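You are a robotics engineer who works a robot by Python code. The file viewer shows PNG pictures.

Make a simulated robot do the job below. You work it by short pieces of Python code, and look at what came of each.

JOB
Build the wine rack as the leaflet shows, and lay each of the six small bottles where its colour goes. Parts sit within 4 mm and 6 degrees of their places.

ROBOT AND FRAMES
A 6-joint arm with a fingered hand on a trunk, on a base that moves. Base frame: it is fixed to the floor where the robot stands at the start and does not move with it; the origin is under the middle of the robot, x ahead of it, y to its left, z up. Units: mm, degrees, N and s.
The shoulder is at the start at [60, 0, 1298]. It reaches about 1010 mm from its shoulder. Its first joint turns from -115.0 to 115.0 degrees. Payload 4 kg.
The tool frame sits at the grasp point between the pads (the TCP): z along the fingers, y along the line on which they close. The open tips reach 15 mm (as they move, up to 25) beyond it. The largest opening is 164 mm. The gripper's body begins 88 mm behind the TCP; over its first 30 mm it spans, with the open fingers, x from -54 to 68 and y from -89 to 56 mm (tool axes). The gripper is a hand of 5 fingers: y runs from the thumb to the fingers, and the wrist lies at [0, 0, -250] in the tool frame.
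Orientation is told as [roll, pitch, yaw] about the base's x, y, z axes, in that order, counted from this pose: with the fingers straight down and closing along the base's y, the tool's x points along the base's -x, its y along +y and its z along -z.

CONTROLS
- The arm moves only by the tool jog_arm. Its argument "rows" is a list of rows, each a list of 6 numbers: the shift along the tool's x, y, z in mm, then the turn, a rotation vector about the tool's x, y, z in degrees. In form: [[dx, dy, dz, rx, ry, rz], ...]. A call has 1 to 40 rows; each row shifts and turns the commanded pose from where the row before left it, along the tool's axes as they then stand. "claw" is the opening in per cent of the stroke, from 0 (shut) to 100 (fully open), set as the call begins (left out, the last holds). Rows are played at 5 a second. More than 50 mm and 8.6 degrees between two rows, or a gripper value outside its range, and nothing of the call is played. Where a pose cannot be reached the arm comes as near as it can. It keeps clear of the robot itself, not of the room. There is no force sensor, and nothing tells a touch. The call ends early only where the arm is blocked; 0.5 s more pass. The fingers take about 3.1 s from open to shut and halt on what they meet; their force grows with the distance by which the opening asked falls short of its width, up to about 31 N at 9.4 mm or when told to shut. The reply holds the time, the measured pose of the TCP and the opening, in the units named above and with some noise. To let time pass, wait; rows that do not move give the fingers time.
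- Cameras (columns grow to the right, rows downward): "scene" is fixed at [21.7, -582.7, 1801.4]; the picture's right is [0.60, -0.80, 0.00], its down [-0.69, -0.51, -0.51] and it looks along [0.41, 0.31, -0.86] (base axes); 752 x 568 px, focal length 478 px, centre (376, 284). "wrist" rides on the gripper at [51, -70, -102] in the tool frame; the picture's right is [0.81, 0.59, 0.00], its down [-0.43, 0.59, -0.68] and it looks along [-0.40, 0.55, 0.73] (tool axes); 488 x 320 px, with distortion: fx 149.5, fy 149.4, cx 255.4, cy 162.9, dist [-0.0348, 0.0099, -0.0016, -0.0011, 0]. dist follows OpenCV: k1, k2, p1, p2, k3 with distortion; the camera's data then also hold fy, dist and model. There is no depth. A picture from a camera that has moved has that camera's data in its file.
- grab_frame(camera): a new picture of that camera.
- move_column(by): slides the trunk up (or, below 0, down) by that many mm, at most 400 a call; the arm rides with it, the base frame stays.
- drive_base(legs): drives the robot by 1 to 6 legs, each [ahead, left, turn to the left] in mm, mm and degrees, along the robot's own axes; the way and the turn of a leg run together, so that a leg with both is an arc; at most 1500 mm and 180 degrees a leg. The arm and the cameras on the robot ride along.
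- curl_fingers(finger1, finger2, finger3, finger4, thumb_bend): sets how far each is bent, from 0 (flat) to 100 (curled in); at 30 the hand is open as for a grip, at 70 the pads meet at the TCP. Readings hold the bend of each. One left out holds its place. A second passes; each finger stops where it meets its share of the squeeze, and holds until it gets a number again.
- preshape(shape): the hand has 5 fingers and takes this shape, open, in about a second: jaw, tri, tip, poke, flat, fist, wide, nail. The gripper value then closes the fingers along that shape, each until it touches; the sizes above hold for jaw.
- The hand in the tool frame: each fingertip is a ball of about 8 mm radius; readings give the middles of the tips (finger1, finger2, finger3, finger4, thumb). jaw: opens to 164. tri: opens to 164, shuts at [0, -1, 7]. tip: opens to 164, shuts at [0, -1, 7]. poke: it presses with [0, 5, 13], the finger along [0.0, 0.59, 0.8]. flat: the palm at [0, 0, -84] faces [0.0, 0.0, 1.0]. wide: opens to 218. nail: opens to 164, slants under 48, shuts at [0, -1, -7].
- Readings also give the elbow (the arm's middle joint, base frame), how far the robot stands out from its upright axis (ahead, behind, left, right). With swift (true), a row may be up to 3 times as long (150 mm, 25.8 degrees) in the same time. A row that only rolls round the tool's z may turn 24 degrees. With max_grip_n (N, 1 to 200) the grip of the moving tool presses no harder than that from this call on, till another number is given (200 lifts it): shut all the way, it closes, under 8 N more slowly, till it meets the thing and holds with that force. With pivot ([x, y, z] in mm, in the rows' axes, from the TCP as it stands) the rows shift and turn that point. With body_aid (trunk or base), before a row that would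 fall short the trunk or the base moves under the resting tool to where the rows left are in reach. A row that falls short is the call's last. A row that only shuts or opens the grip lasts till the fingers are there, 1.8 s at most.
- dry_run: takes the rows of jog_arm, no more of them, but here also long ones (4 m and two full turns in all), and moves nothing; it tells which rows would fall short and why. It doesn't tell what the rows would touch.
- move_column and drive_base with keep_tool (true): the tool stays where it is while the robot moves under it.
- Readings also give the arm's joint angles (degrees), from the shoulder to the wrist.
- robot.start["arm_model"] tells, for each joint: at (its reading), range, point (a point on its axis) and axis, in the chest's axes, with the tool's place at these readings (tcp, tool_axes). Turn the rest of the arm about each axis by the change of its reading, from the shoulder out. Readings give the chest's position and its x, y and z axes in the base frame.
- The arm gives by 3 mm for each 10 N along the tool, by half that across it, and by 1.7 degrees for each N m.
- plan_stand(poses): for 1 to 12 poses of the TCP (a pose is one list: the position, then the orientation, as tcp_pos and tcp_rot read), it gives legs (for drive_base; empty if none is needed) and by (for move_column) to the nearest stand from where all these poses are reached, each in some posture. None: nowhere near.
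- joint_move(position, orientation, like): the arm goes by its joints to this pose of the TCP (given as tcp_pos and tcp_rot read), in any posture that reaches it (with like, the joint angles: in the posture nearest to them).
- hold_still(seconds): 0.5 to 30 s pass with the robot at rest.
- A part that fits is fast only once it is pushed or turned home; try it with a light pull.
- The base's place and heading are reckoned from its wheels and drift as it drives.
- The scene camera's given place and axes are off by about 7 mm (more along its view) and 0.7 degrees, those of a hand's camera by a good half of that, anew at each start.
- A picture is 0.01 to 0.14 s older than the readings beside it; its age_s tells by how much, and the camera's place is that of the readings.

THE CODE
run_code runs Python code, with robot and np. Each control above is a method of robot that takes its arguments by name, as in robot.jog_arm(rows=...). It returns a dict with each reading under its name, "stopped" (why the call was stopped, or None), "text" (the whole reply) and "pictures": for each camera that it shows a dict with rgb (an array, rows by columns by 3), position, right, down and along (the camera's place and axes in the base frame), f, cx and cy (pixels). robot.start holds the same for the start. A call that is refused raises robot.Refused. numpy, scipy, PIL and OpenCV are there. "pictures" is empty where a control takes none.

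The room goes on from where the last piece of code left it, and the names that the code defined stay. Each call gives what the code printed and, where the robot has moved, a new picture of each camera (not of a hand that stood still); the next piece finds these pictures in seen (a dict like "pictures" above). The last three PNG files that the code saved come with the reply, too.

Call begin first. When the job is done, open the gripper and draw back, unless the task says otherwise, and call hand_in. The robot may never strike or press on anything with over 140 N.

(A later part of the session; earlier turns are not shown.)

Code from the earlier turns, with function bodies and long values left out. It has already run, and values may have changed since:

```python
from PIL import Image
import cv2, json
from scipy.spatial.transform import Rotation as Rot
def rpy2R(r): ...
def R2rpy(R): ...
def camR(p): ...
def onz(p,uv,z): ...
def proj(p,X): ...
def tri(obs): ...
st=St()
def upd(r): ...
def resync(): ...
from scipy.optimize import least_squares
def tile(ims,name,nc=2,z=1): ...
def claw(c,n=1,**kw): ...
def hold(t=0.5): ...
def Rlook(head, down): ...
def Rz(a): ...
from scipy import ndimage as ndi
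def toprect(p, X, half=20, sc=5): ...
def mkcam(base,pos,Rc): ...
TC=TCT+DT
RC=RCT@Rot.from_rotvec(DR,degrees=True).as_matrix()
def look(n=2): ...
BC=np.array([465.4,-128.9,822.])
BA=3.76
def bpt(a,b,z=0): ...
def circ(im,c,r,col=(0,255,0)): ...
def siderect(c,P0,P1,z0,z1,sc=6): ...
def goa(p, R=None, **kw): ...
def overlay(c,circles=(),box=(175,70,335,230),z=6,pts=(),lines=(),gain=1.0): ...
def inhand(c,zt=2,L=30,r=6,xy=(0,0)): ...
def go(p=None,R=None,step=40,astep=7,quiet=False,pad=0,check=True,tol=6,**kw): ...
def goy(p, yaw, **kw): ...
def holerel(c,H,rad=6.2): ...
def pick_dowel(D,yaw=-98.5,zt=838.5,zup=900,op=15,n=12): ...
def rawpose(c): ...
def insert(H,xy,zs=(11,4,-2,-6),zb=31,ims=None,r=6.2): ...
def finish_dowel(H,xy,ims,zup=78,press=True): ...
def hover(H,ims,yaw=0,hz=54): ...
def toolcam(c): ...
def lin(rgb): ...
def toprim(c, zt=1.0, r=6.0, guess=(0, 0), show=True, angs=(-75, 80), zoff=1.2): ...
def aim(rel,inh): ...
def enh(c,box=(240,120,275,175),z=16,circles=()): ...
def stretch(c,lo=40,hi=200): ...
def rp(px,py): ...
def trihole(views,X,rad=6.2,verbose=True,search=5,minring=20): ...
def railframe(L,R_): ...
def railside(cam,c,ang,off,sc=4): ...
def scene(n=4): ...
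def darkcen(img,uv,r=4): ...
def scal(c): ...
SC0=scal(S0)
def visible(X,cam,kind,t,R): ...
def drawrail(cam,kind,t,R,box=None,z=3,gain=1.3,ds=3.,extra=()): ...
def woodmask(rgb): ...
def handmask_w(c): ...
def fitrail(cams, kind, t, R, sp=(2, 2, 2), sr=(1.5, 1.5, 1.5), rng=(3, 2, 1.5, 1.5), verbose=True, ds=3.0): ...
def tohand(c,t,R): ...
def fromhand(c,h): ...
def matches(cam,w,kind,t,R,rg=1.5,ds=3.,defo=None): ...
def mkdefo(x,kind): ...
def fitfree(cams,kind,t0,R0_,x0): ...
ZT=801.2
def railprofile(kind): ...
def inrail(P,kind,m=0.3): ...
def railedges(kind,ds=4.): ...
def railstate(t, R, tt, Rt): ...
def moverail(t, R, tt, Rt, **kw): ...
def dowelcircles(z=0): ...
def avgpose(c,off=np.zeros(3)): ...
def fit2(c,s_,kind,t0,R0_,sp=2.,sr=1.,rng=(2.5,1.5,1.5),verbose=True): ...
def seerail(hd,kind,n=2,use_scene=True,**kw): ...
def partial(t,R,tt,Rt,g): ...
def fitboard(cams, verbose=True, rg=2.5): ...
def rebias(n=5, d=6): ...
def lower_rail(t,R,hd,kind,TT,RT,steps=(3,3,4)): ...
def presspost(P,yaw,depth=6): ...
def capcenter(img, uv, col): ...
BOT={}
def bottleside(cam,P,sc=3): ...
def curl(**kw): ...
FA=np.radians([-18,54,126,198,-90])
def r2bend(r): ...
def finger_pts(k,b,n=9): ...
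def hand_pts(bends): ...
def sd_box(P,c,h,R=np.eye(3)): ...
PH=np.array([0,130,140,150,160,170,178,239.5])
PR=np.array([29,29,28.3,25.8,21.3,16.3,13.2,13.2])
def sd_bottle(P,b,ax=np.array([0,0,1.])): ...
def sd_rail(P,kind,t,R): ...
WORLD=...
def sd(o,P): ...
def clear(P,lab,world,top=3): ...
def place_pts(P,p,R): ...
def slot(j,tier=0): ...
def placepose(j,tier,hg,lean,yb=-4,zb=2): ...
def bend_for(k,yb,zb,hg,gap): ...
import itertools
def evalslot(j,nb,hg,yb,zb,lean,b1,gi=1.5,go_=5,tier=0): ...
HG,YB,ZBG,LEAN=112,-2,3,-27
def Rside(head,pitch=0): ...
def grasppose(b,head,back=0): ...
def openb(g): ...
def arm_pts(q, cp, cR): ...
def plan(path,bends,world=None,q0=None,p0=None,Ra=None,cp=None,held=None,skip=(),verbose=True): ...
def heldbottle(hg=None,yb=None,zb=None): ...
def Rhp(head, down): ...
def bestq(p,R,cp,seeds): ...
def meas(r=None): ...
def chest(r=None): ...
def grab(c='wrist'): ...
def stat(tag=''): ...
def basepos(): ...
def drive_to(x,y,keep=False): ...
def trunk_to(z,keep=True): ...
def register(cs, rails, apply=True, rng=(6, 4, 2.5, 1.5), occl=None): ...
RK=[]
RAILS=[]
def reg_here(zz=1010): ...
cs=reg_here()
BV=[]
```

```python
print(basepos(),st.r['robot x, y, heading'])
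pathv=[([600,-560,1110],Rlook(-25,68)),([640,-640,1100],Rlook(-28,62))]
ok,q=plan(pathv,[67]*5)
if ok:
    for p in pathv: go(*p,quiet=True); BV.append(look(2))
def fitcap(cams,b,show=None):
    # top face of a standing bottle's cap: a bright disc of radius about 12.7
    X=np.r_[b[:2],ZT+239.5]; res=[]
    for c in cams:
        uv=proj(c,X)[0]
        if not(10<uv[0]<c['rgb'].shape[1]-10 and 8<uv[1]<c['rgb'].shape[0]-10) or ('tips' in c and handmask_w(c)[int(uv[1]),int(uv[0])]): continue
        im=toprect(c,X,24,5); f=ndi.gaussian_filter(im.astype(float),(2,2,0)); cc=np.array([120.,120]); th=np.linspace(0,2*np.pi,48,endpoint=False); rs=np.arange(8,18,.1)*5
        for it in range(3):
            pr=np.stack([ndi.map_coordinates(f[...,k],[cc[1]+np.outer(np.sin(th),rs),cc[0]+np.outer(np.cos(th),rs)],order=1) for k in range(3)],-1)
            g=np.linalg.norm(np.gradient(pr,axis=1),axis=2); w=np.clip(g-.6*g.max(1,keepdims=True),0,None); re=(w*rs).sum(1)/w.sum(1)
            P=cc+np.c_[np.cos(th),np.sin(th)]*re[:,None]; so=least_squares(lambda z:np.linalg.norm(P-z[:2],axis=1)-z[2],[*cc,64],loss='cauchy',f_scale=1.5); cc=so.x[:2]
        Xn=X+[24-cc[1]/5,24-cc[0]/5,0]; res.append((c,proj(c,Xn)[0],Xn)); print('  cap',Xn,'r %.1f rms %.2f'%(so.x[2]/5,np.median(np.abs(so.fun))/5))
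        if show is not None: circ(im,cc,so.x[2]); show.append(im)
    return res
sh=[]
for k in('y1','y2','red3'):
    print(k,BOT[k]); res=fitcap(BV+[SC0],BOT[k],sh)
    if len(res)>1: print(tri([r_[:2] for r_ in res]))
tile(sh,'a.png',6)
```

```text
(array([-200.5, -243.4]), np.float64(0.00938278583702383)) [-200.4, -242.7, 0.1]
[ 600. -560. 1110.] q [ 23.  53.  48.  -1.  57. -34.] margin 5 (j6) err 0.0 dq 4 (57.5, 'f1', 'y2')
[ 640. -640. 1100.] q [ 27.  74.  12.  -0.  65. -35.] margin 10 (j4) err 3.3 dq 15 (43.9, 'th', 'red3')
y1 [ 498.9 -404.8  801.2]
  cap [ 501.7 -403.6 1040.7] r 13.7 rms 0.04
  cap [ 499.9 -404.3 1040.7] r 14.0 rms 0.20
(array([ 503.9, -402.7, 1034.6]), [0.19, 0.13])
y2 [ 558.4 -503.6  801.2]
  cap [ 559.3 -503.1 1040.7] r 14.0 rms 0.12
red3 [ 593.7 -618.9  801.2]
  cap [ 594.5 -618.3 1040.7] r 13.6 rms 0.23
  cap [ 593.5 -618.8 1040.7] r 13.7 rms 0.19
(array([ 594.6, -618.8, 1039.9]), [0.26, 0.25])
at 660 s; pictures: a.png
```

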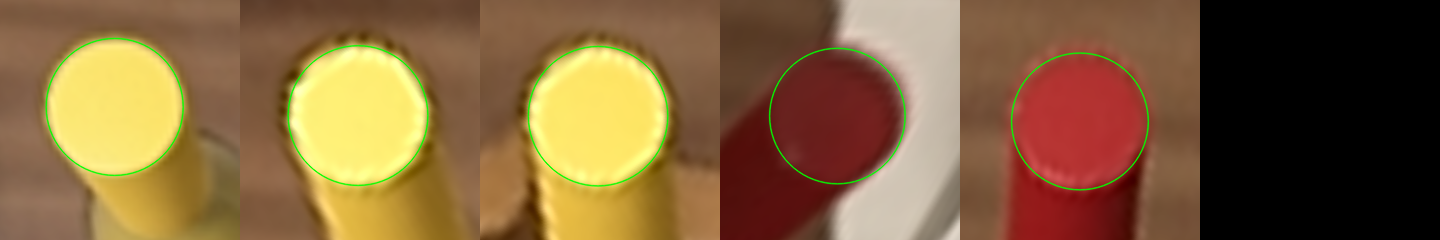

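```python
BOT['red3'][:2]=[594.5,-618.5]; BOT['y1'][:2]=[501.5,-403.7]; BOT['y2'][:2]=[559.8,-503]
goy([400,-450,1130],-180)
upd(robot.preshape(shape='jaw')); curl(finger4=100,finger1=0); hold(1); ob=openb(12); r=curl(finger2=ob[1],finger3=ob[2],thumb_bend=ob[4]); r=hold(.7); print(r['fingertips'],r['bend'],r['shape'])
pg,Rg=grasppose(BOT['red3'],6); pre=pg-Rg[:,2]*70
go([430,-520,1130],Rhp(-10,60)); trunk_to(1085)
path=[([480,-590,1130],Rhp(3,30)),(pre+[0,0,170],Rg),(pre,Rg),(pg,Rg)]
ok,q=plan(path,ob)
```

```text
t 662.1 pos [ 460.8 -444.  1130.9] rot [   0.2    0.2 -117. ] err [0.8 1.  0.9] [ 0.1 -0.3  0. ] grip 6.0 q [18.3, 34.7, 0.0, 72.6, 0.1, 72.3, 8.6] 
 t 664.4 pos [ 401.4 -448.4 1131.5] rot [ -0.1   0.2 179.6] err [1.4 1.6 1.5] [ 0.1 -0.2 -0.4] grip 6.0 q [20.7, 25.8, 0.0, 86.2, 0.3, 67.9, 69.3] 
[[111.7, -35.7, -10.9], [34.6, 45.8, 5.8], [-34.7, 47.8, 6.2], [19.2, 7.2, -47.4], [0.5, -51.2, 7.0]] [0.0, 46.0, 45.0, 100.0, 49.0] fingers
 t 670.6 pos [ 432.5 -518.9 1130.6] rot [ -0.2  30.  169.7] err [2.5 1.1 0.6] [ 0.2 -0.  -0.2] grip 99.6 q [29.2, 18.2, 0.0, 102.5, 18.2, 32.0, 57.7] 
chest [-201.3 -243.7 1088.7] tool moved [1.7 2.3 1.7]
[ 480. -590. 1130.] q [41. 21. 96. 75. 39. -7.] margin 31 (j2) err 0.0 dq 13 (103.1, 'th', 'y2')
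[ 522.1 -628.1 1083.2] q [ 45.  41.  92. 119.  62. -50.] margin 19 (j6) err 0.0 dq 11 (61.2, 'f3', 'red3')
[ 522.1 -628.1  913.2] q [ 45.  61.  86. 124.  70. -63.] margin 11 (j6) err 0.0 dq 3 (44.6, 'th', 'y2')
[ 591.7 -620.8  913.2] q [ 40.  66.  73. 127.  63. -59.] margin 13 (j6) err 0.0 dq 4 (5.4, 'f4', 'red3')
at 673 s; pictures: scene, wrist
```

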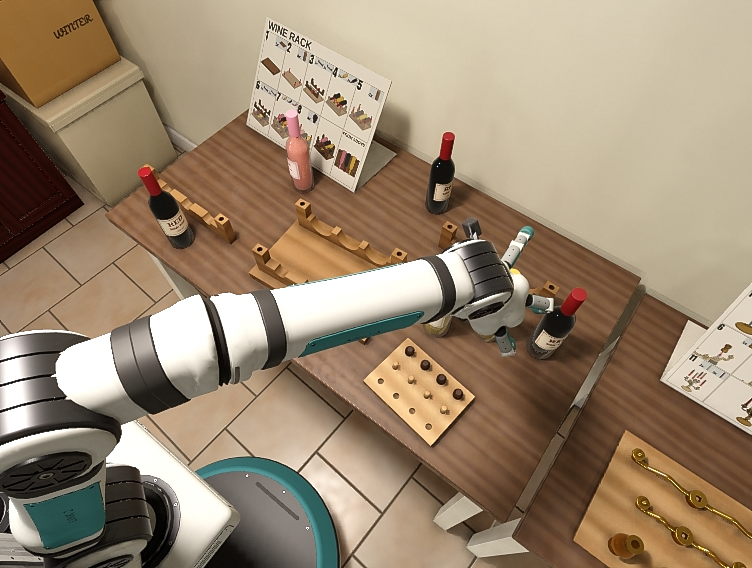

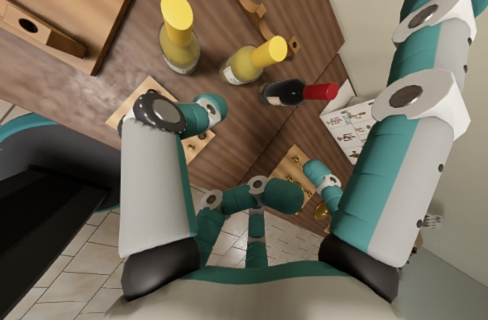

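```python
def silh(cam,b,ax,hs):
    # silhouette points of the bottle (both sides) and their outward directions
    hs=np.array(hs,float); C=b+np.outer(hs,ax); r=np.interp(hs,PH,PR); dr=(np.interp(hs+1,PH,PR)-np.interp(hs-1,PH,PR))/2
    o=cam['position']-C; oa=o@ax; op=o-np.outer(oa,ax); D=np.linalg.norm(op,axis=1); e1=op/D[:,None]; e2=np.cross(ax,e1)
    cs=np.clip((r+dr*oa)/D,-1,1); sn=np.sqrt(1-cs**2); N=np.r_[e1*cs[:,None]+e2*sn[:,None],e1*cs[:,None]-e2*sn[:,None]]
    return np.r_[C,C]+N*np.r_[r,r][:,None],N
def perp(ax): a=np.cross(ax,[0.3,0.5,0.81]);a/=np.linalg.norm(a); return a,np.cross(ax,a)
def rims(cam,b,ax,which=((239.5,13.2),(178,13.2),(0,29))):
    a1,a2=perp(ax); th=np.linspace(0,2*np.pi,36,endpoint=False); N=np.outer(np.cos(th),a1)+np.outer(np.sin(th),a2)
    return [b+ax*h+N*r for h,r in which],N
def drawbottle(cam,b,ax,box=None,z=3,gain=1.3,im=None):
    H_,W_=cam['rgb'].shape[:2]; box=box or (0,0,W_,H_)
    if im is None: im=overlay(cam,box=box,z=z,gain=gain)
    X=np.concatenate([silh(cam,b,ax,np.arange(2,239,4))[0]]+rims(cam,b,ax)[0]); cc=(X-cam['position'])@camR(cam); X=X[(cc[:,2]>5)&(np.hypot(cc[:,0],cc[:,1])<2.2*cc[:,2])]
    if len(X):
        for uv in (proj(cam,X)-box[:2]+.5)*z-.5: cv2.circle(im,(int(uv[0]*16),int(uv[1]*16)),16,(0,255,0),-1,cv2.LINE_AA,4)
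    return im
UP=np.array([0,0,1.])
for p in path[:2]: go(*p,step=30,astep=5)
go(*path[2],step=25); c=look(2)
Image.fromarray(drawbottle(c,BOT['red3'],UP)).save('a.png')
```

```text
t 675.2 pos [ 480.3 -589.7 1129.6] rot [  -0.1   60.  -176.9] err [ 0.3  0.3 -0.4] [0.  0.  0.2] grip 99.6 q [41.4, 20.9, 0.0, 96.2, 75.1, 39.3, -7.3] 
 t 677.7 pos [ 521.7 -627.5 1083.2] rot [-137.4   89.9   48.6] err [-0.4  0.6  0. ] [ 0.1 -0.1  0. ] grip 99.6 q [44.6, 40.5, 0.0, 92.4, 119.3, 62.4, -50.3] 
 t 679.6 pos [ 521.6 -627.9  910.8] rot [-155.7   89.9   30.2] err [-0.5  0.2 -2.4] [ 0.1 -0.1 -0.1] grip 99.6 q [44.6, 60.4, 0.0, 86.3, 124.5, 69.8, -63.1]
at 680 s; pictures: scene, wrist, a.png
```

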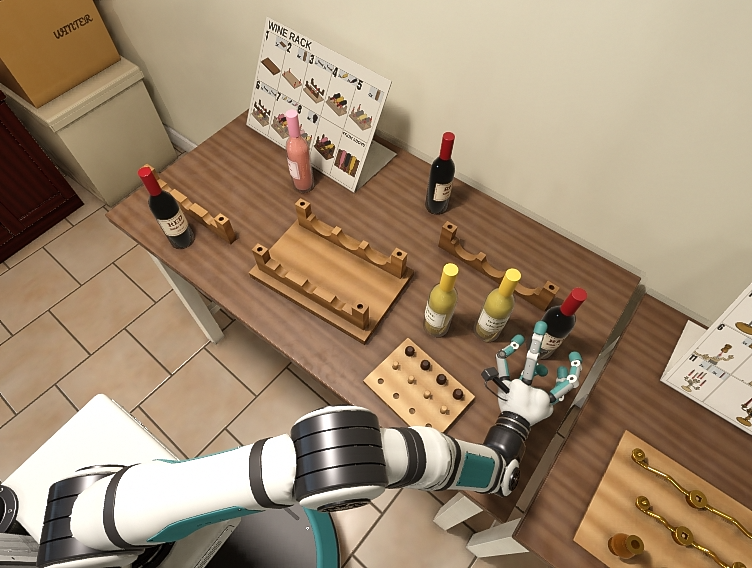

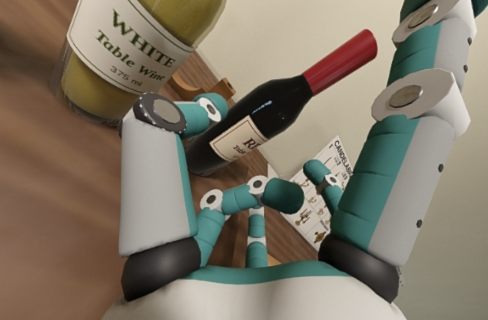

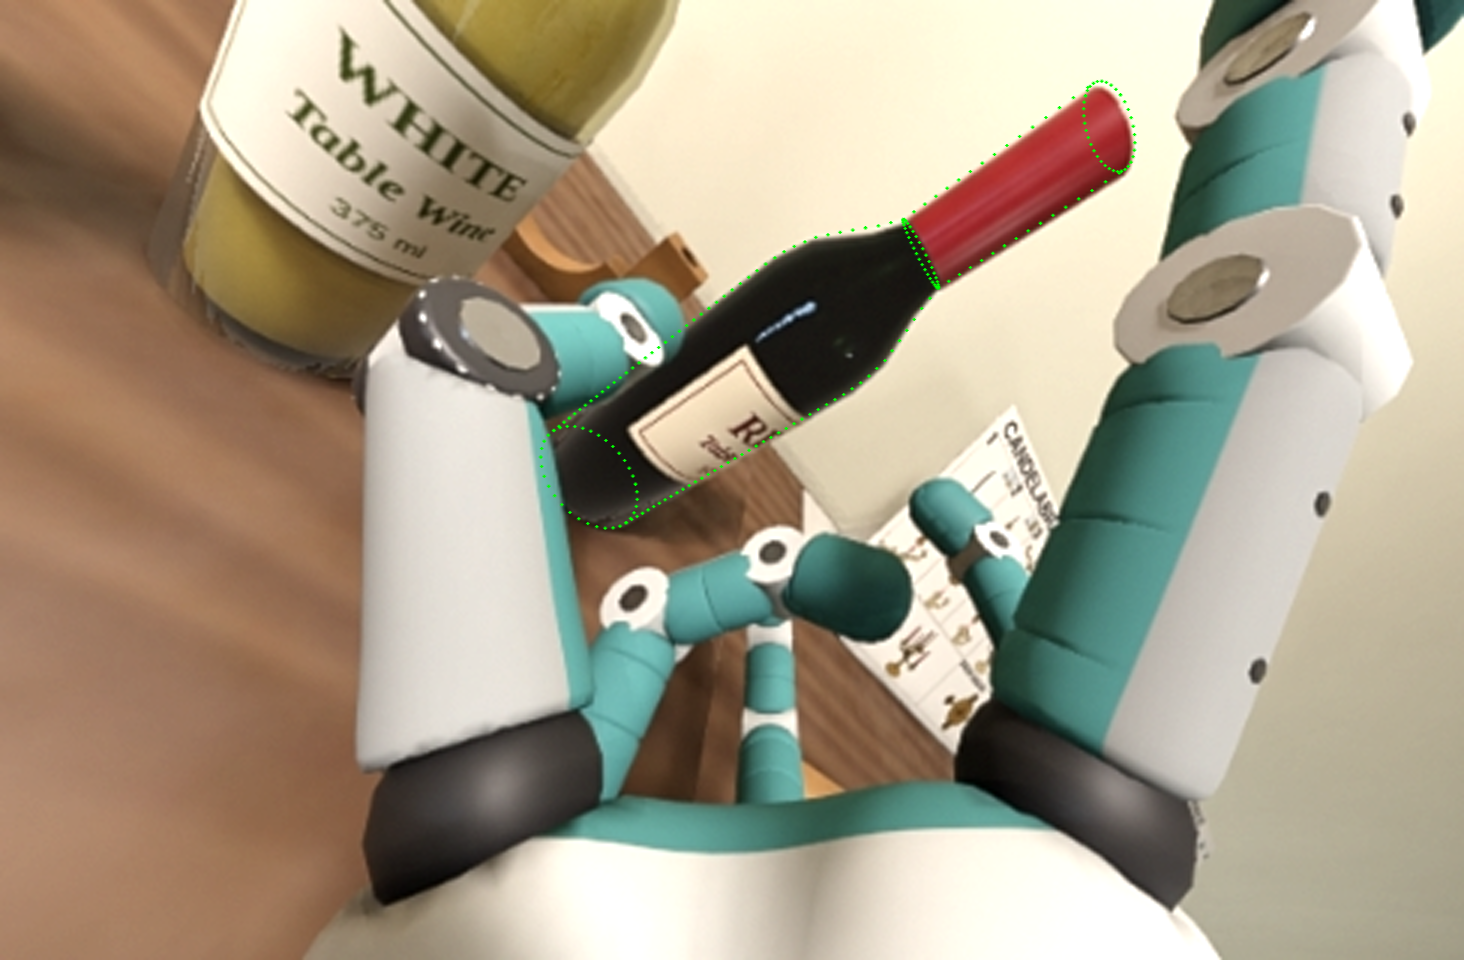

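```python
def handmask_w(c):
    m=np.zeros(c['rgb'].shape[:2],np.uint8); tc=toolcam(c)
    for k,tp_ in enumerate(c['tips']):
        rr_=tp_[0]*np.cos(FA[k])+tp_[1]*np.sin(FA[k]); b=r2bend(rr_) if tp_[2]>-20 else 100
        P4=finger_pts(k,b,14); P4[-6:,:3]+=np.outer(np.linspace(0,1,6),tp_-P4[-1,:3])
        for P in P4[:,:3]:
            cc=(P-TC)@RC
            if cc[2]<8: continue
            uv=proj(tc,P)[0]; rr=10.5*149/cc[2]*np.sqrt(np.linalg.norm(cc)/cc[2])
            if np.abs(uv).max()<2000: cv2.circle(m,(int(uv[0]),int(uv[1])),int(rr)+1,1,-1)
    m[262:,100:410]=1
    return m>0
def bottle_feats(cam,b,ax,body=True):
    hs=np.r_[np.arange(6,131,5.) if body else [],np.arange(182,238,3.)]; X,N=silh(cam,b,ax,hs); h2=np.r_[hs,hs]; Tn=np.tile(ax,(len(X),1)); wt=np.where(h2>178,1.,.6)
    (top,low),Nr=rims(cam,b,ax,((239.5,13.2),(178,13.2))); out=[(X,Tn,wt)]
    v=cam['position']-top; face=(v*Nr).sum(1)>2; above=(v@ax).mean()>0
    k=~face if above else face; out.append((top[k],np.cross(ax,Nr[k]),np.full(k.sum(),1.)))
    k=((cam['position']-low)*Nr).sum(1)>.3*np.linalg.norm(np.cross(cam['position']-low[0],ax)); out.append((low[k],np.cross(ax,Nr[k]),np.full(k.sum(),.3)))
    return [np.concatenate(x) for x in zip(*out)]
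def fitbottle(cams,b,ax,sp=3.,sr=2.,sa=3.,rng=(4,2.5,1.5),body=True,verbose=True,pivot=112,masks=None):
    a1,a2=perp(ax); y=np.zeros(5); c0=b+ax*pivot
    def pose(y): a=ax+a1*np.radians(y[3])+a2*np.radians(y[4]); a/=np.linalg.norm(a); return c0+a1*y[0]+a2*y[1]+ax*y[2]-a*pivot,a
    hms=[handmask_w(c) if 'tips' in c else (masks or {}).get(i) for i,c in enumerate(cams)]
    for rg in rng:
        M=[]; bb,aa_=pose(y); e1,e2=perp(aa_); F=np.c_[e1,e2,aa_]
        for cam,hm in zip(cams,hms):
            X,Tn,wt=bottle_feats(cam,bb,aa_,body); cc=(X-cam['position'])@camR(cam); k=(cc[:,2]>10)&(np.hypot(cc[:,0],cc[:,1])<2*cc[:,2]); X,Tn,wt=X[k],Tn[k],wt[k]
            uv=proj(cam,X); tg=proj(cam,X+Tn*.5)-uv; tg/=np.linalg.norm(tg,axis=1)[:,None]; n=np.c_[-tg[:,1],tg[:,0]]; Hh,Ww=cam['rgb'].shape[:2]
            k=(uv[:,0]>6)&(uv[:,0]<Ww-7)&(uv[:,1]>6)&(uv[:,1]<Hh-7); X,uv,n,tg,wt=X[k],uv[k],n[k],tg[k],wt[k]
            r2=rg if 'tips' in cam else min(rg,2.5); ss=np.arange(-r2-.5,r2+.51,.25); P=uv[:,None]+n[:,None]*ss[None,:,None]; img=cam['rgb'].astype(np.float32)
            pr=sum(np.stack([ndi.map_coordinates(img[...,ch],[(P+tg[:,None]*o)[...,1],(P+tg[:,None]*o)[...,0]],order=1) for ch in range(3)],-1) for o in(-.7,0,.7))/3
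            g=np.linalg.norm(pr[:,4:]-pr[:,:-4],axis=2); s2=ss[2:-2]; i=g.argmax(1); gm=g.max(1); wv=np.clip(g-.6*gm[:,None],0,None)*(np.abs(s2[None]-s2[i][:,None])<1.3); e=(wv*s2).sum(1)/(wv.sum(1)+1e-9)
            good=(gm>10)&(i>0)&(i<g.shape[1]-1); ii=np.round(P).astype(int)
            if hm is not None: good&=~hm[ii[...,1],ii[...,0]].any(1)
            M.append((cam,((X-bb)@F)[good],(uv+n*e[:,None])[good],n[good],(wt*np.clip(gm/30,0,1))[good]))
        def f(y):
            b2,a2_=pose(y); F2=np.c_[(*perp(a2_),a2_)]
            r_=np.concatenate([((proj(cam,L@F2.T+b2)-q)*n).sum(1)*w/.6 for cam,L,q,n,w in M if len(L)]); return np.r_[np.sign(r_)*np.sqrt(np.log1p(r_**2)),y/[sp,sp,sa,sr,sr]]
        so=least_squares(f,y); y=so.x
    if verbose: print('n',[len(m[1]) for m in M],'moved',np.round(pose(y)[0]+pose(y)[1]*pivot-c0,1),'tilt',np.round(np.degrees(pose(y)[1]-ax),1),'sd',np.round(np.sqrt(np.diag(np.linalg.inv(so.jac.T@so.jac))),2).tolist())
    return pose(y)
def inhandb(c,b,ax):
    a=c['tR'].T@ax; p=c['tR'].T@(b-c['tp']); h=-p[0]/a[0]; m=p+a*h
    print('  in hand: grip height %.1f, y %.1f, z %.1f, lean y %.1f z %.1f'%(h,m[1],m[2],np.degrees(a[1]),np.degrees(a[2]))); return p,a
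b,ax=fitbottle([c],BOT['red3'],UP,sr=.05,sa=1); inhandb(c,b,ax)
go(pg+[0,0,1.5],step=15); c=look(2); b,ax=fitbottle([c],BOT['red3'],UP,sr=.05,sa=1); inhandb(c,b,ax)
Image.fromarray(drawbottle(c,b,ax)).save('a.png')
```

```text
n [88] moved [-1.6 -0.7 -1.6] tilt [-0. -0. -0.] sd [0.85, 0.25, 0.42, 0.05, 0.05]
  in hand: grip height 111.4, y -1.1, z 72.0, lean y -0.1 z 0.0
 t 681.6 pos [ 592.8 -620.3  914.8] rot [-122.5   89.9   63.4] err [1.  0.5 0.1] [ 0.1 -0.  -0.1] grip 99.6 q [39.6, 65.5, 0.0, 74.2, 126.8, 63.2, -58.8] 
n [44] moved [-0.3  0.6  0.3] tilt [ 0.  0. -0.] sd [0.77, 0.14, 0.37, 0.05, 0.05]
  in hand: grip height 112.6, y -2.5, z 1.7, lean y -0.1 z 0.1
at 682 s; pictures: scene, wrist, a.png
```

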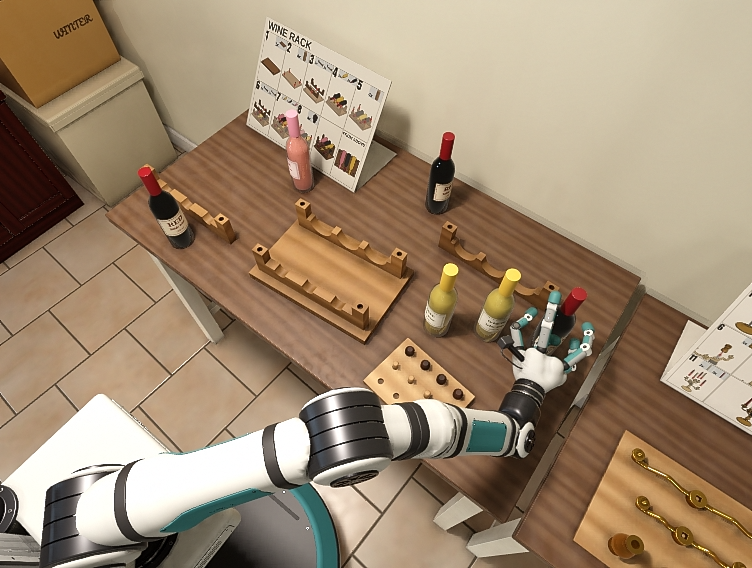

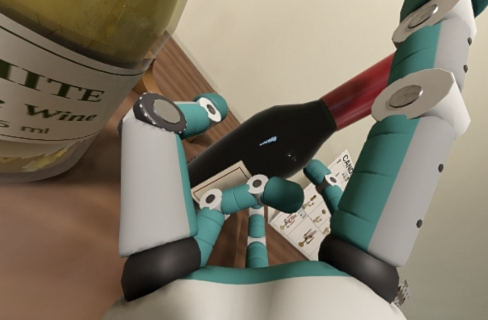

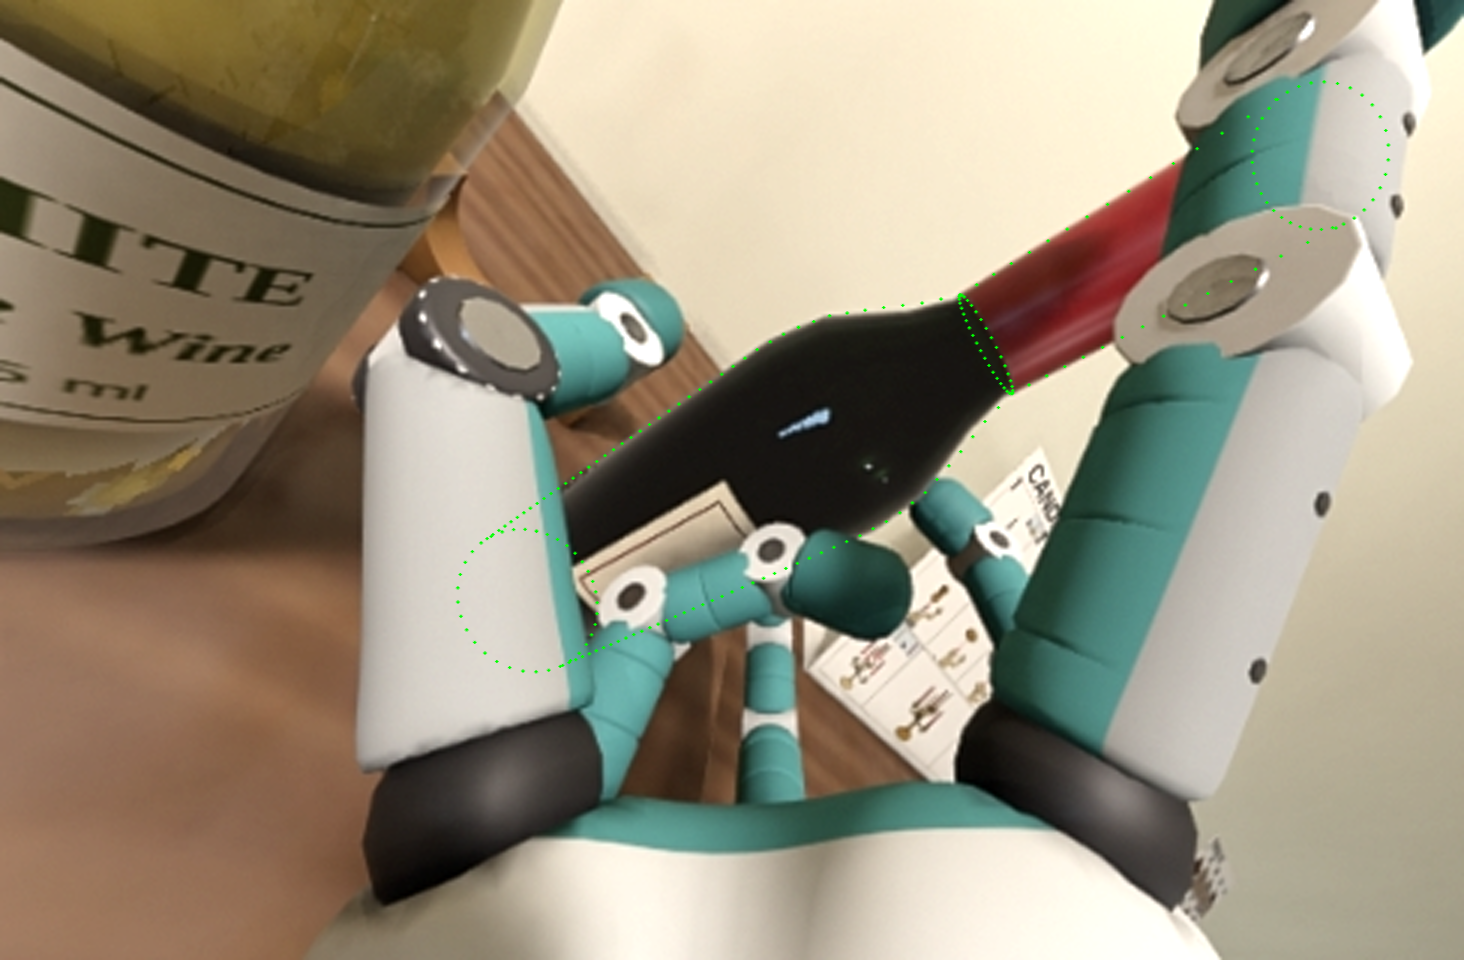

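```python
ob=openb(2); r=curl(finger2=ob[1],finger3=ob[2],thumb_bend=ob[4]); r=hold(.5); print(r['fingertips'],r['bend'])
r=curl(finger2=68,finger3=68,thumb_bend=68); print(r['text']); r=hold(1.); print(r['fingertips'],r['bend'])
c=look(2); b1,ax1=fitbottle([c],b,ax,sa=1); hb=inhandb(c,b1,ax1)
Image.fromarray(drawbottle(c,b1,ax1,z=2)).save('a.png')
```

```text
[[111.7, -35.7, -10.9], [26.5, 35.6, 6.0], [-27.8, 38.0, 6.4], [17.6, 7.2, -48.7], [0.5, -41.1, 6.9]] [0.0, 52.0, 51.0, 100.0, 54.0]
time_s: 685.1
tcp_pos: [593.1, -616.7, 915.3]
tcp_rot: [-95.3, 89.9, 90.9]
grip_width: 100.1
shape: fingers
bend: [0.0, 50.0, 50.0, 100.0, 67.0]
fingertips: [[111.7, -35.7, -10.9], [25.2, 38.5, 16.0], [-25.5, 36.8, 14.5], [19.9, 6.2, -47.2], [-0.5, -32.2, 15.0]]
joint angles: [39.5, 65.4, 0.0, 74.3, 126.7, 63.2, -58.7]
elbow: [116.6, -457.7, 1201.0]
trunk travel left (down, up): [-613.0, 377.0]
robot x, y, heading: [-200.4, -242.7, 0.1]
stands out: [824.0, 345.0, 308.0, 458.0]
chest position: [-199.3, -242.7, 1088.3]
chest axes: [[1.0, -0.0008, -0.0012], [0.0008, 1.0, 0.0005], [0.0012, -0.0005, 1.0]]
[[111.7, -35.7, -10.9], [25.2, 38.5, 16.0], [-25.3, 37.2, 13.6], [19.9, 6.2, -47.2], [-0.5, -32.2, 15.0]] [0.0, 50.0, 50.0, 100.0, 67.0]
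n [28] moved [ 0.9 -0.   0.6] tilt [ 0.6  0.4 -0. ] sd [1.96, 0.59, 0.41, 1.9, 0.51]
  in hand: grip height 112.7, y -1.2, z 3.6, lean y -0.5 z 0.6
at 687 s; pictures: scene, wrist, a.png
```

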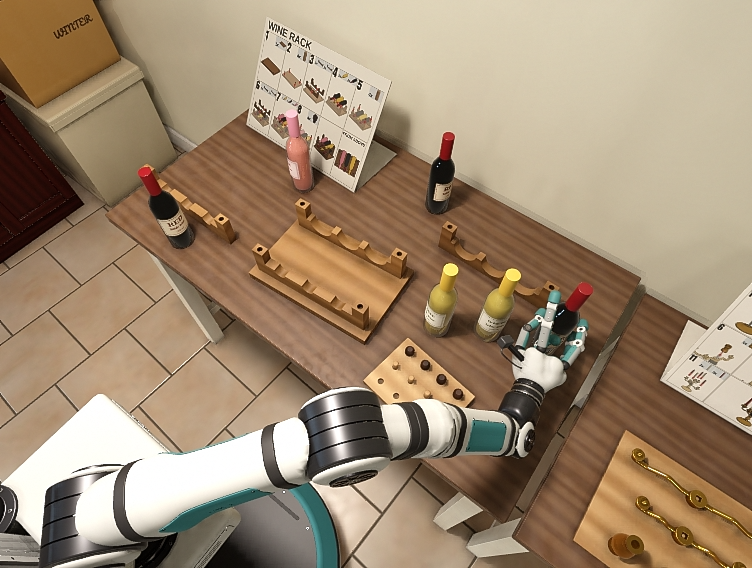

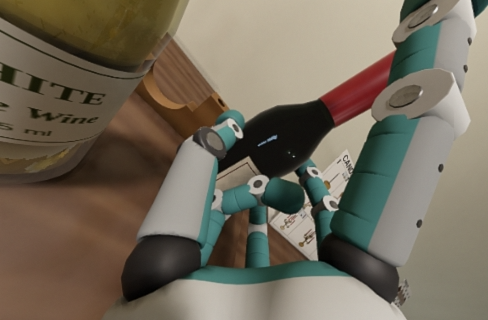

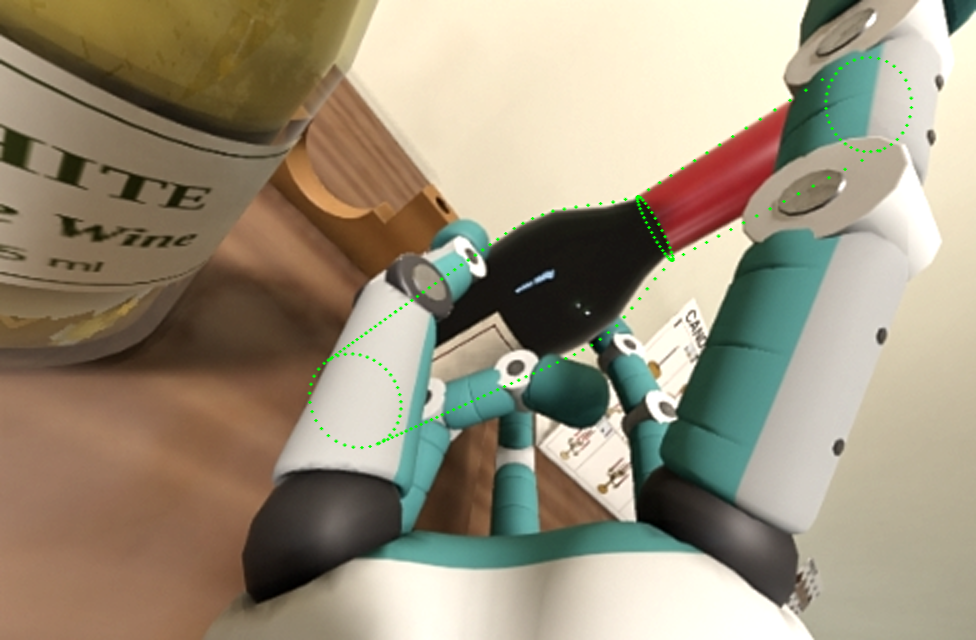

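```python
def capfind(s_,guess,col=32):
    u,n=capcenter(s_['rgb'],guess,col); return u
def scenemask(s_,c,bends=None):
    # the hand and the arm in the scene picture
    m=np.zeros(s_['rgb'].shape[:2],np.uint8); P,lab=hand_pts(st.r['bend'] if bends is None else bends); P=place_pts(P,c['tp'],c['tR']); P=np.r_[P,arm_pts(st.r['joint angles'],*chest())]
    for X in P:
        d=(X[:3]-s_['position'])@s_['along']
        if d>100: uv=proj(s_,X[:3])[0]; cv2.circle(m,(int(uv[0]),int(uv[1])),int(X[3]*478/d+1.5),1,-1)
    return m>0
s1=scal(scene(3)); u=capfind(s1,(585,289)); T_=onz(s1,u,ZT+239.5); print(u,T_,T_-BOT['red3'])
ax0=T_-BOT['red3']; ax0/=np.linalg.norm(ax0)
b1,ax1=fitbottle([c,s1],BOT['red3'],ax0,sa=2,sp=5,masks={1:scenemask(s1,c)}); print(b1-BOT['red3'],ax1*57.3); hb=inhandb(c,b1,ax1)
Image.fromarray(drawbottle(c,b1,ax1,z=2)).save('a.png'); Image.fromarray(drawbottle(s1,b1,ax1,box=(490,260,620,400),z=7)).save('b.png')
```

```text
[585.2 288.2] [ 611.4 -623.3 1040.7] [ 16.9  -4.8 239.5]
n [42, 82] moved [-0.6 -0.   2.2] tilt [ 0.3  0.1 -0. ] sd [1.22, 0.35, 0.39, 0.74, 0.23]
[-1.2 -0.3  2.2] [ 4.3 -1.  57.1]
  in hand: grip height 111.7, y 2.4, z 9.9, lean y 1.3 z 4.1
at 687 s; pictures: a.png, b.png
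```

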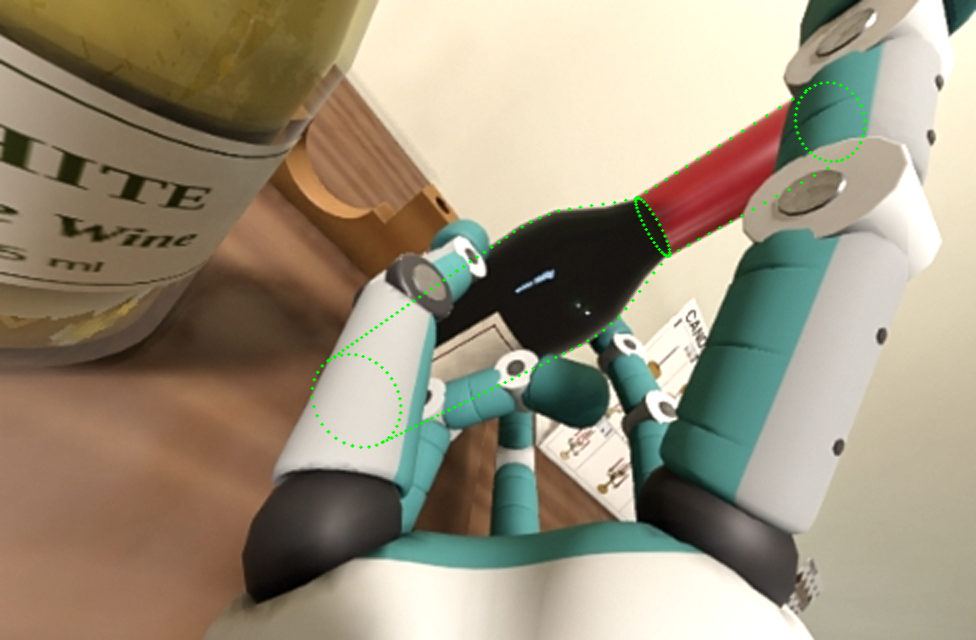

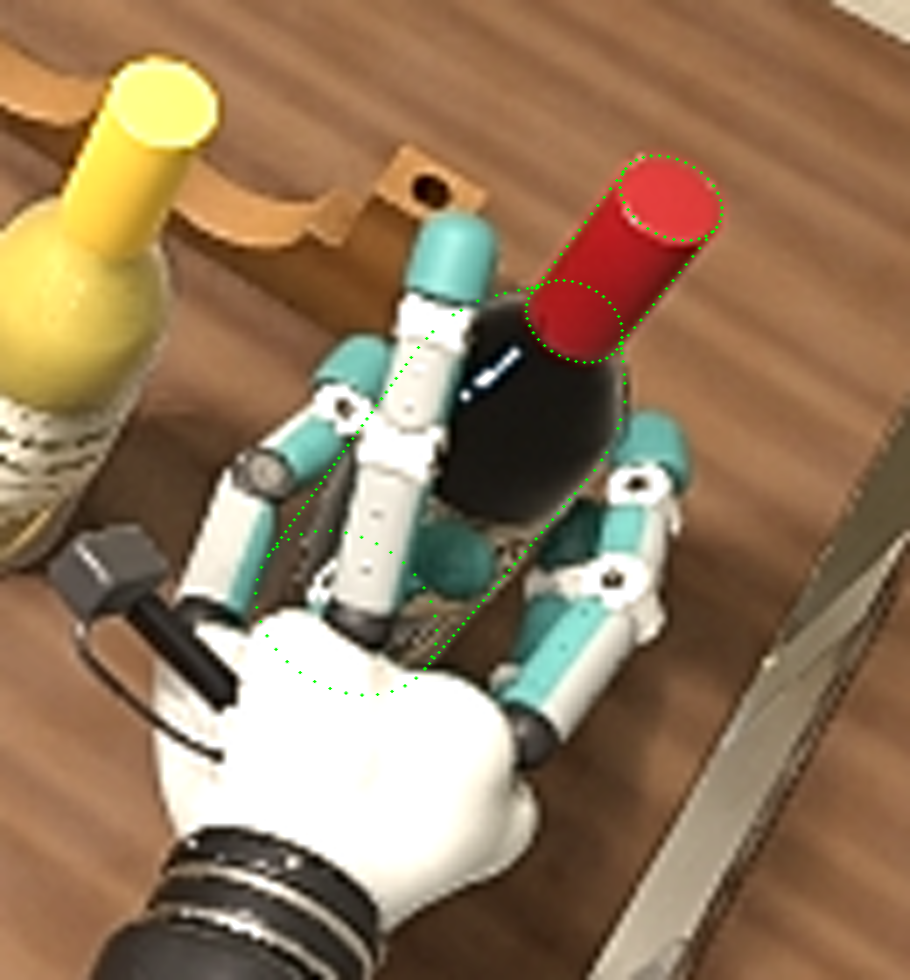

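```python
def seebottle(hb,n=2,use_scene=True,**kw):
    c=look(n); cams=[c]; masks={}
    if use_scene: s_=scal(scene(n+1)); cams.append(s_); masks={1:scenemask(s_,c)}; st.s=s_
    st.c=c; b,ax=fitbottle(cams,c['tp']+c['tR']@hb[0],c['tR']@hb[1],masks=masks,**kw); return b,ax,inhandb(c,b,ax)
def showb(b,ax,sz=6):
    uv=proj(st.s,b+ax*120)[0].astype(int); box=(max(uv[0]-80,0),max(uv[1]-80,0),min(uv[0]+80,752),min(uv[1]+80,568))
    tile([drawbottle(st.c,b,ax,z=2),drawbottle(st.s,b,ax,box=box,z=4)],'a.png')
go(st.p+st.R@[0,-2,-7],step=2); b,ax,hb=seebottle(hb,rng=(4,3,2,1.5),sr=3); print(b-BOT['red3'],ax*57.3,st.r['fingertips'])
go(st.p+[0,0,15],step=3); b,ax,hb=seebottle(hb,rng=(4,3,2,1.5),sa=5); print(b-BOT['red3'],ax*57.3,st.r['fingertips'])
hold(3); b,ax,hb=seebottle(hb,sa=5); print(b-BOT['red3'],ax*57.3,st.r['fingertips'],st.r['bend']); stat()
showb(b,ax)
```

```text
t 687.7 pos [ 585.7 -617.1  914.1] rot [-164.3   89.8   21.5] err [ 1.1  2.4 -0.6] [ 0.1 -0.2 -0.2] grip 100.1 q [39.8, 64.9, 0.0, 75.8, 127.0, 64.0, -59.6] 
n [40, 82] moved [ 0.3 -0.9 -0.2] tilt [-2.5  0.7  0.1] sd [1.18, 0.37, 0.45, 0.72, 0.24]
  in hand: grip height 111.9, y 3.3, z 10.1, lean y 0.4 z 1.7
[-1.5 -0.7  0.2] [ 1.5 -0.3 57.3] [[111.7, -35.7, -10.9], [25.2, 38.5, 16.0], [-25.1, 38.3, 14.9], [19.9, 6.2, -47.2], [-0.5, -32.2, 15.0]]
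 t 689.7 pos [ 584.9 -619.6  927.7] rot [-33.9  89.7 152. ] err [ 0.3 -0.1 -2. ] [ 0.1  0.3 -0.1] grip 100.1 q [39.9, 62.9, 0.0, 77.0, 126.4, 63.4, -58.7] 
n [38, 79] moved [-0.4  0.7 -1.5] tilt [ 0.3 -1.8 -0. ] sd [1.35, 0.44, 0.4, 0.81, 0.28]
  in hand: grip height 113.4, y 2.6, z 9.9, lean y 2.2 z 1.8
[-3.8  1.9 13.1] [ 2.2 -2.1 57.2] [[111.7, -35.7, -10.9], [22.7, 38.4, 15.3], [-27.2, 37.6, 14.8], [19.9, 6.2, -47.2], [0.3, -30.8, 14.4]]
n [38, 79] moved [-0.4  0.3 -0.1] tilt [ 0.3 -0.2 -0. ] sd [1.36, 0.42, 0.41, 0.81, 0.27]
  in hand: grip height 113.5, y 2.3, z 9.5, lean y 2.4 z 2.1
[-4.8  2.5 13. ] [ 2.5 -2.2 57.2] [[111.7, -35.7, -10.9], [22.7, 38.4, 15.3], [-27.2, 37.6, 14.8], [19.9, 6.2, -47.2], [0.3, -30.8, 14.4]] [0.0, 50.0, 49.0, 100.0, 67.0]
 t 693.9 pos [ 585.6 -618.6  927.6] rot [-41.7  89.8 144.4] err [ 1.   0.9 -2.1] [0.1 0.2 0.1] grip 100.1 q [39.9, 62.8, 0.0, 77.1, 126.5, 63.5, -58.8]
at 694 s; pictures: scene, wrist, a.png
```

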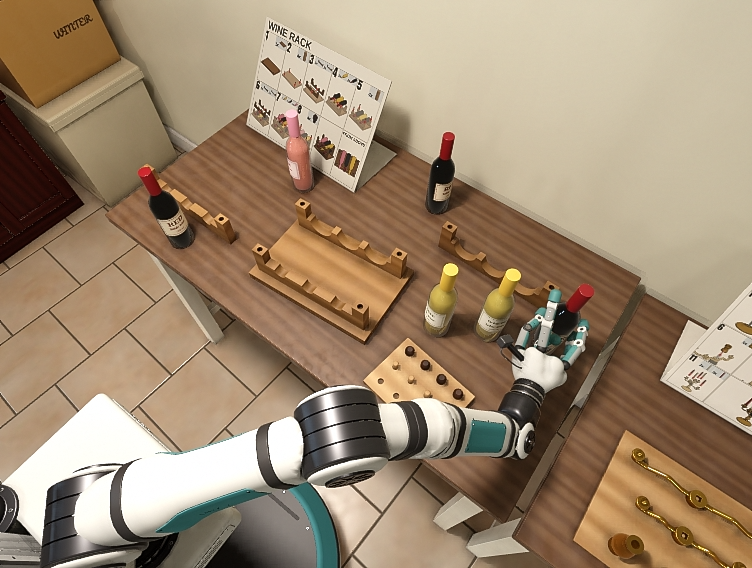

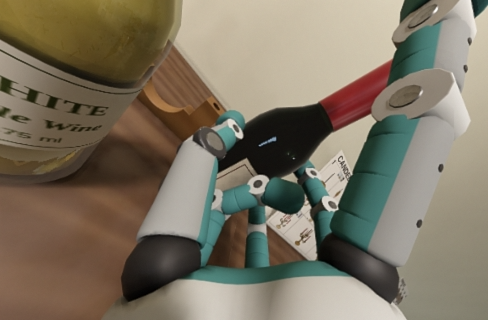

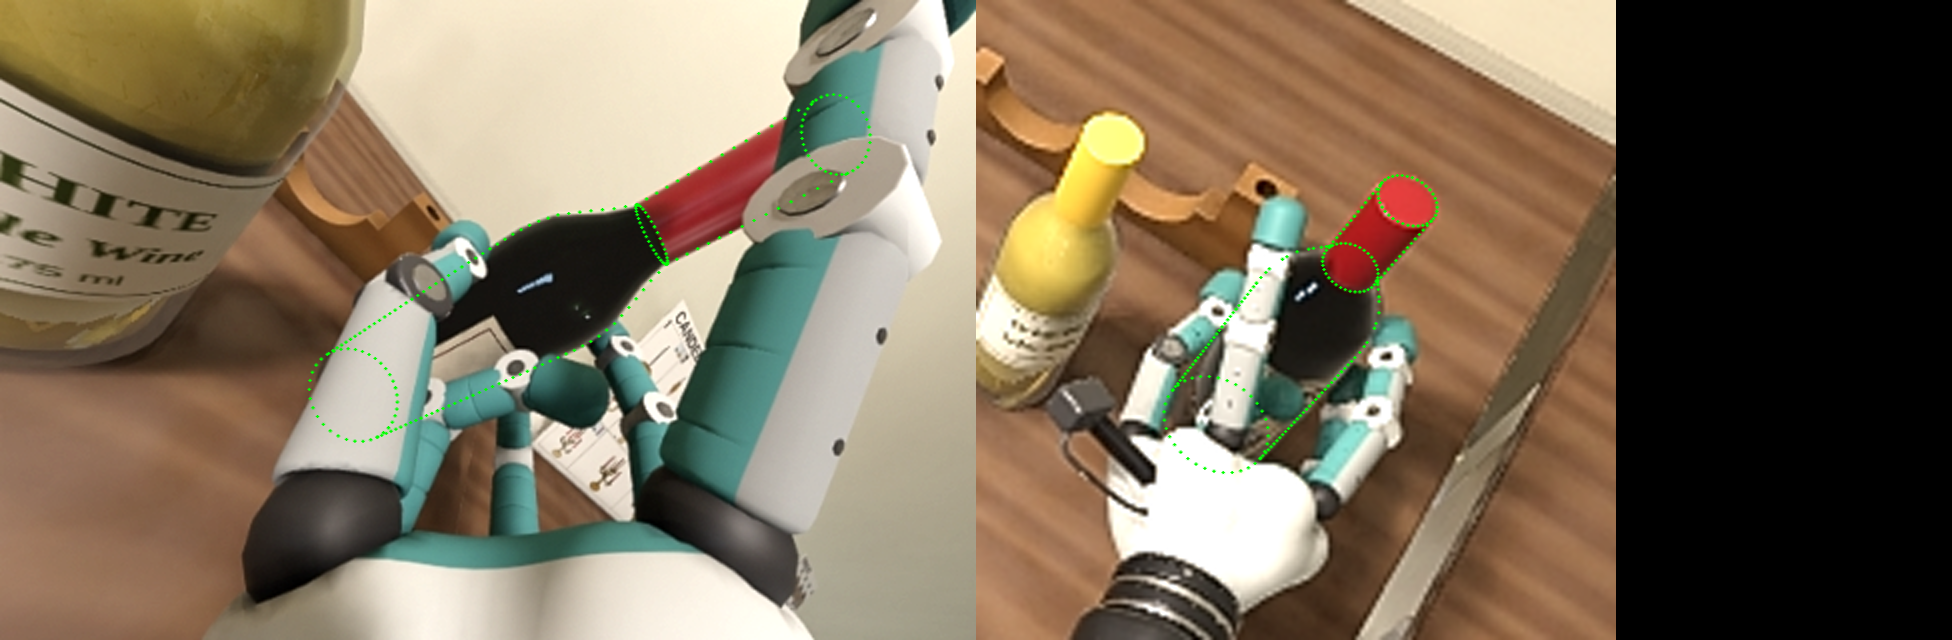

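```python
WORLD.pop('red3')
def held_from(hb):
    hs=np.r_[np.linspace(22,135,8),155,175,195,212,228]; P=hb[0]+np.outer(hs,hb[1]); 
    th=np.linspace(0,2*np.pi,8,endpoint=False); a1,a2=perp(hb[1]); rim=hb[0]+hb[1]*5+24*(np.outer(np.cos(th),a1)+np.outer(np.sin(th),a2))
    return np.r_[np.c_[P,np.r_[np.full(8,29.),24,15,13.5,13.5,13.5]][1:],np.c_[rim,np.full(8,5.)]]
HB=[0,52,52,100,57]
path=[([560,-640,960],Rhp(3,0)),([540,-650,975],Rhp(-3,30)),([510,-650,975],Rhp(-10,60)),([470,-640,975],Rhp(-15,88))]
ok,q=plan(path,HB,held=held_from(hb))
```

```text
[ 560. -640.  960.] q [ 42.  57.  83. 127.  63. -59.] margin 17 (j6) err 0.0 dq 3 (29.0, 'held', 'table')
[ 540. -650.  975.] q [ 40.  42.  86.  94.  32. -26.] margin 23 (j6) err 0.0 dq 10 (44.8, 'held', 'table')
[ 510. -650.  975.] q [36. 42. 72. 20. 40. 51.] margin 41 (j6) err 0.0 dq 15 (63.0, 'held', 'table')
[ 470. -640.  975.] q [33. 55. 45.  1. 78. 72.] margin 3 (j6) err 0.0 dq 8 (59.4, 'cam', 'y2')
at 694 s; pictures: none, as the robot has not moved
```

```python
path[-1]=([450,-620,975],Rhp(-15,85))
for p in path:
    go(*p,step=12,astep=3); b,ax,hb2=seebottle(hb,1,rng=(5,3,2,1.5),sr=3,sa=3); print(st.r['fingertips'])
    if np.degrees(np.arccos(hb2[1]@hb[1]))>5: hb=hb2; print('turned in the hand'); break
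    hb=hb2
showb(b,ax)
```

```text
code29:19: UserWarning: Gimbal lock detected. Setting third angle to zero since it is not possible to uniquely determine all angles.
  if not quiet: stat()
 t 695.8 pos [ 560.8 -640.3  959.3] rot [177.1  90.    0. ] err [ 0.8 -0.3 -0.7] [-0.  -0.  -0.1] grip 100.1 q [42.0, 57.2, 0.0, 82.7, 127.3, 63.2, -59.3] 
n [38, 78] moved [-0.8  0.7 -0.3] tilt [ 0.4 -0.6 -0. ] sd [1.4, 0.38, 0.41, 0.85, 0.25]
  in hand: grip height 113.8, y 1.5, z 8.7, lean y 3.0 z 2.4
[[111.7, -35.7, -10.9], [22.7, 38.4, 15.3], [-27.2, 37.6, 14.8], [19.9, 6.2, -47.2], [0.3, -30.8, 14.4]]
 t 699.1 pos [ 539.9 -648.8  974.6] rot [ -0.1  60.1 177.1] err [-0.1  1.2 -0.4] [ 0.  -0.1  0.2] grip 100.1 q [40.3, 42.4, 0.0, 86.1, 94.3, 32.1, -26.0] 
n [32, 71] moved [-1.8 -1.  -0.9] tilt [ 0.5 -0.  -0.4] sd [1.26, 1.14, 0.32, 0.83, 0.7]
  in hand: grip height 115.5, y 2.7, z 7.7, lean y 3.0 z 3.1
[[111.7, -35.7, -10.9], [22.7, 38.4, 15.3], [-27.2, 37.6, 14.8], [19.9, 6.2, -47.2], [-0.1, -32.0, 14.4]]
 t 702.3 pos [ 510.  -648.6  974.5] rot [ -0.1  30.  169.8] err [ 0.   1.4 -0.5] [ 0.1 -0.  -0.1] grip 100.1 q [35.9, 42.1, 0.0, 72.1, 19.9, 40.1, 51.7] 
n [26, 50] moved [-0.5 -1.3 -1.2] tilt [-0.5  1.   1.4] sd [0.87, 1.11, 0.32, 0.57, 0.71]
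  in hand: grip height 116.3, y 4.0, z 8.6, lean y 2.1 z 1.5
[[111.7, -35.7, -10.9], [22.7, 38.4, 15.3], [-27.2, 37.6, 14.8], [19.9, 6.2, -47.2], [-0.1, -30.7, 15.7]]
 t 705.1 pos [ 450.6 -619.4  978.3] rot [  0.1   5.3 165. ] err [0.6 0.6 3.3] [-0.2 -0.3  0. ] grip 101.0 q [32.9, 45.5, 0.0, 61.3, 1.6, 68.0, 71.4] 
n [7, 7] moved [0.2 1.4 1.5] tilt [0.8 3.4 1.8] sd [1.32, 2.09, 3.0, 0.92, 1.36]
  in hand: grip height 116.3, y 2.4, z 7.0, lean y -1.4 z -0.4
[[111.7, -35.7, -10.9], [22.0, 23.4, 14.4], [-22.5, 25.9, 14.3], [19.9, 6.2, -47.2], [-0.5, -17.0, 10.8]]
at 706 s; pictures: scene, wrist, a.png
```

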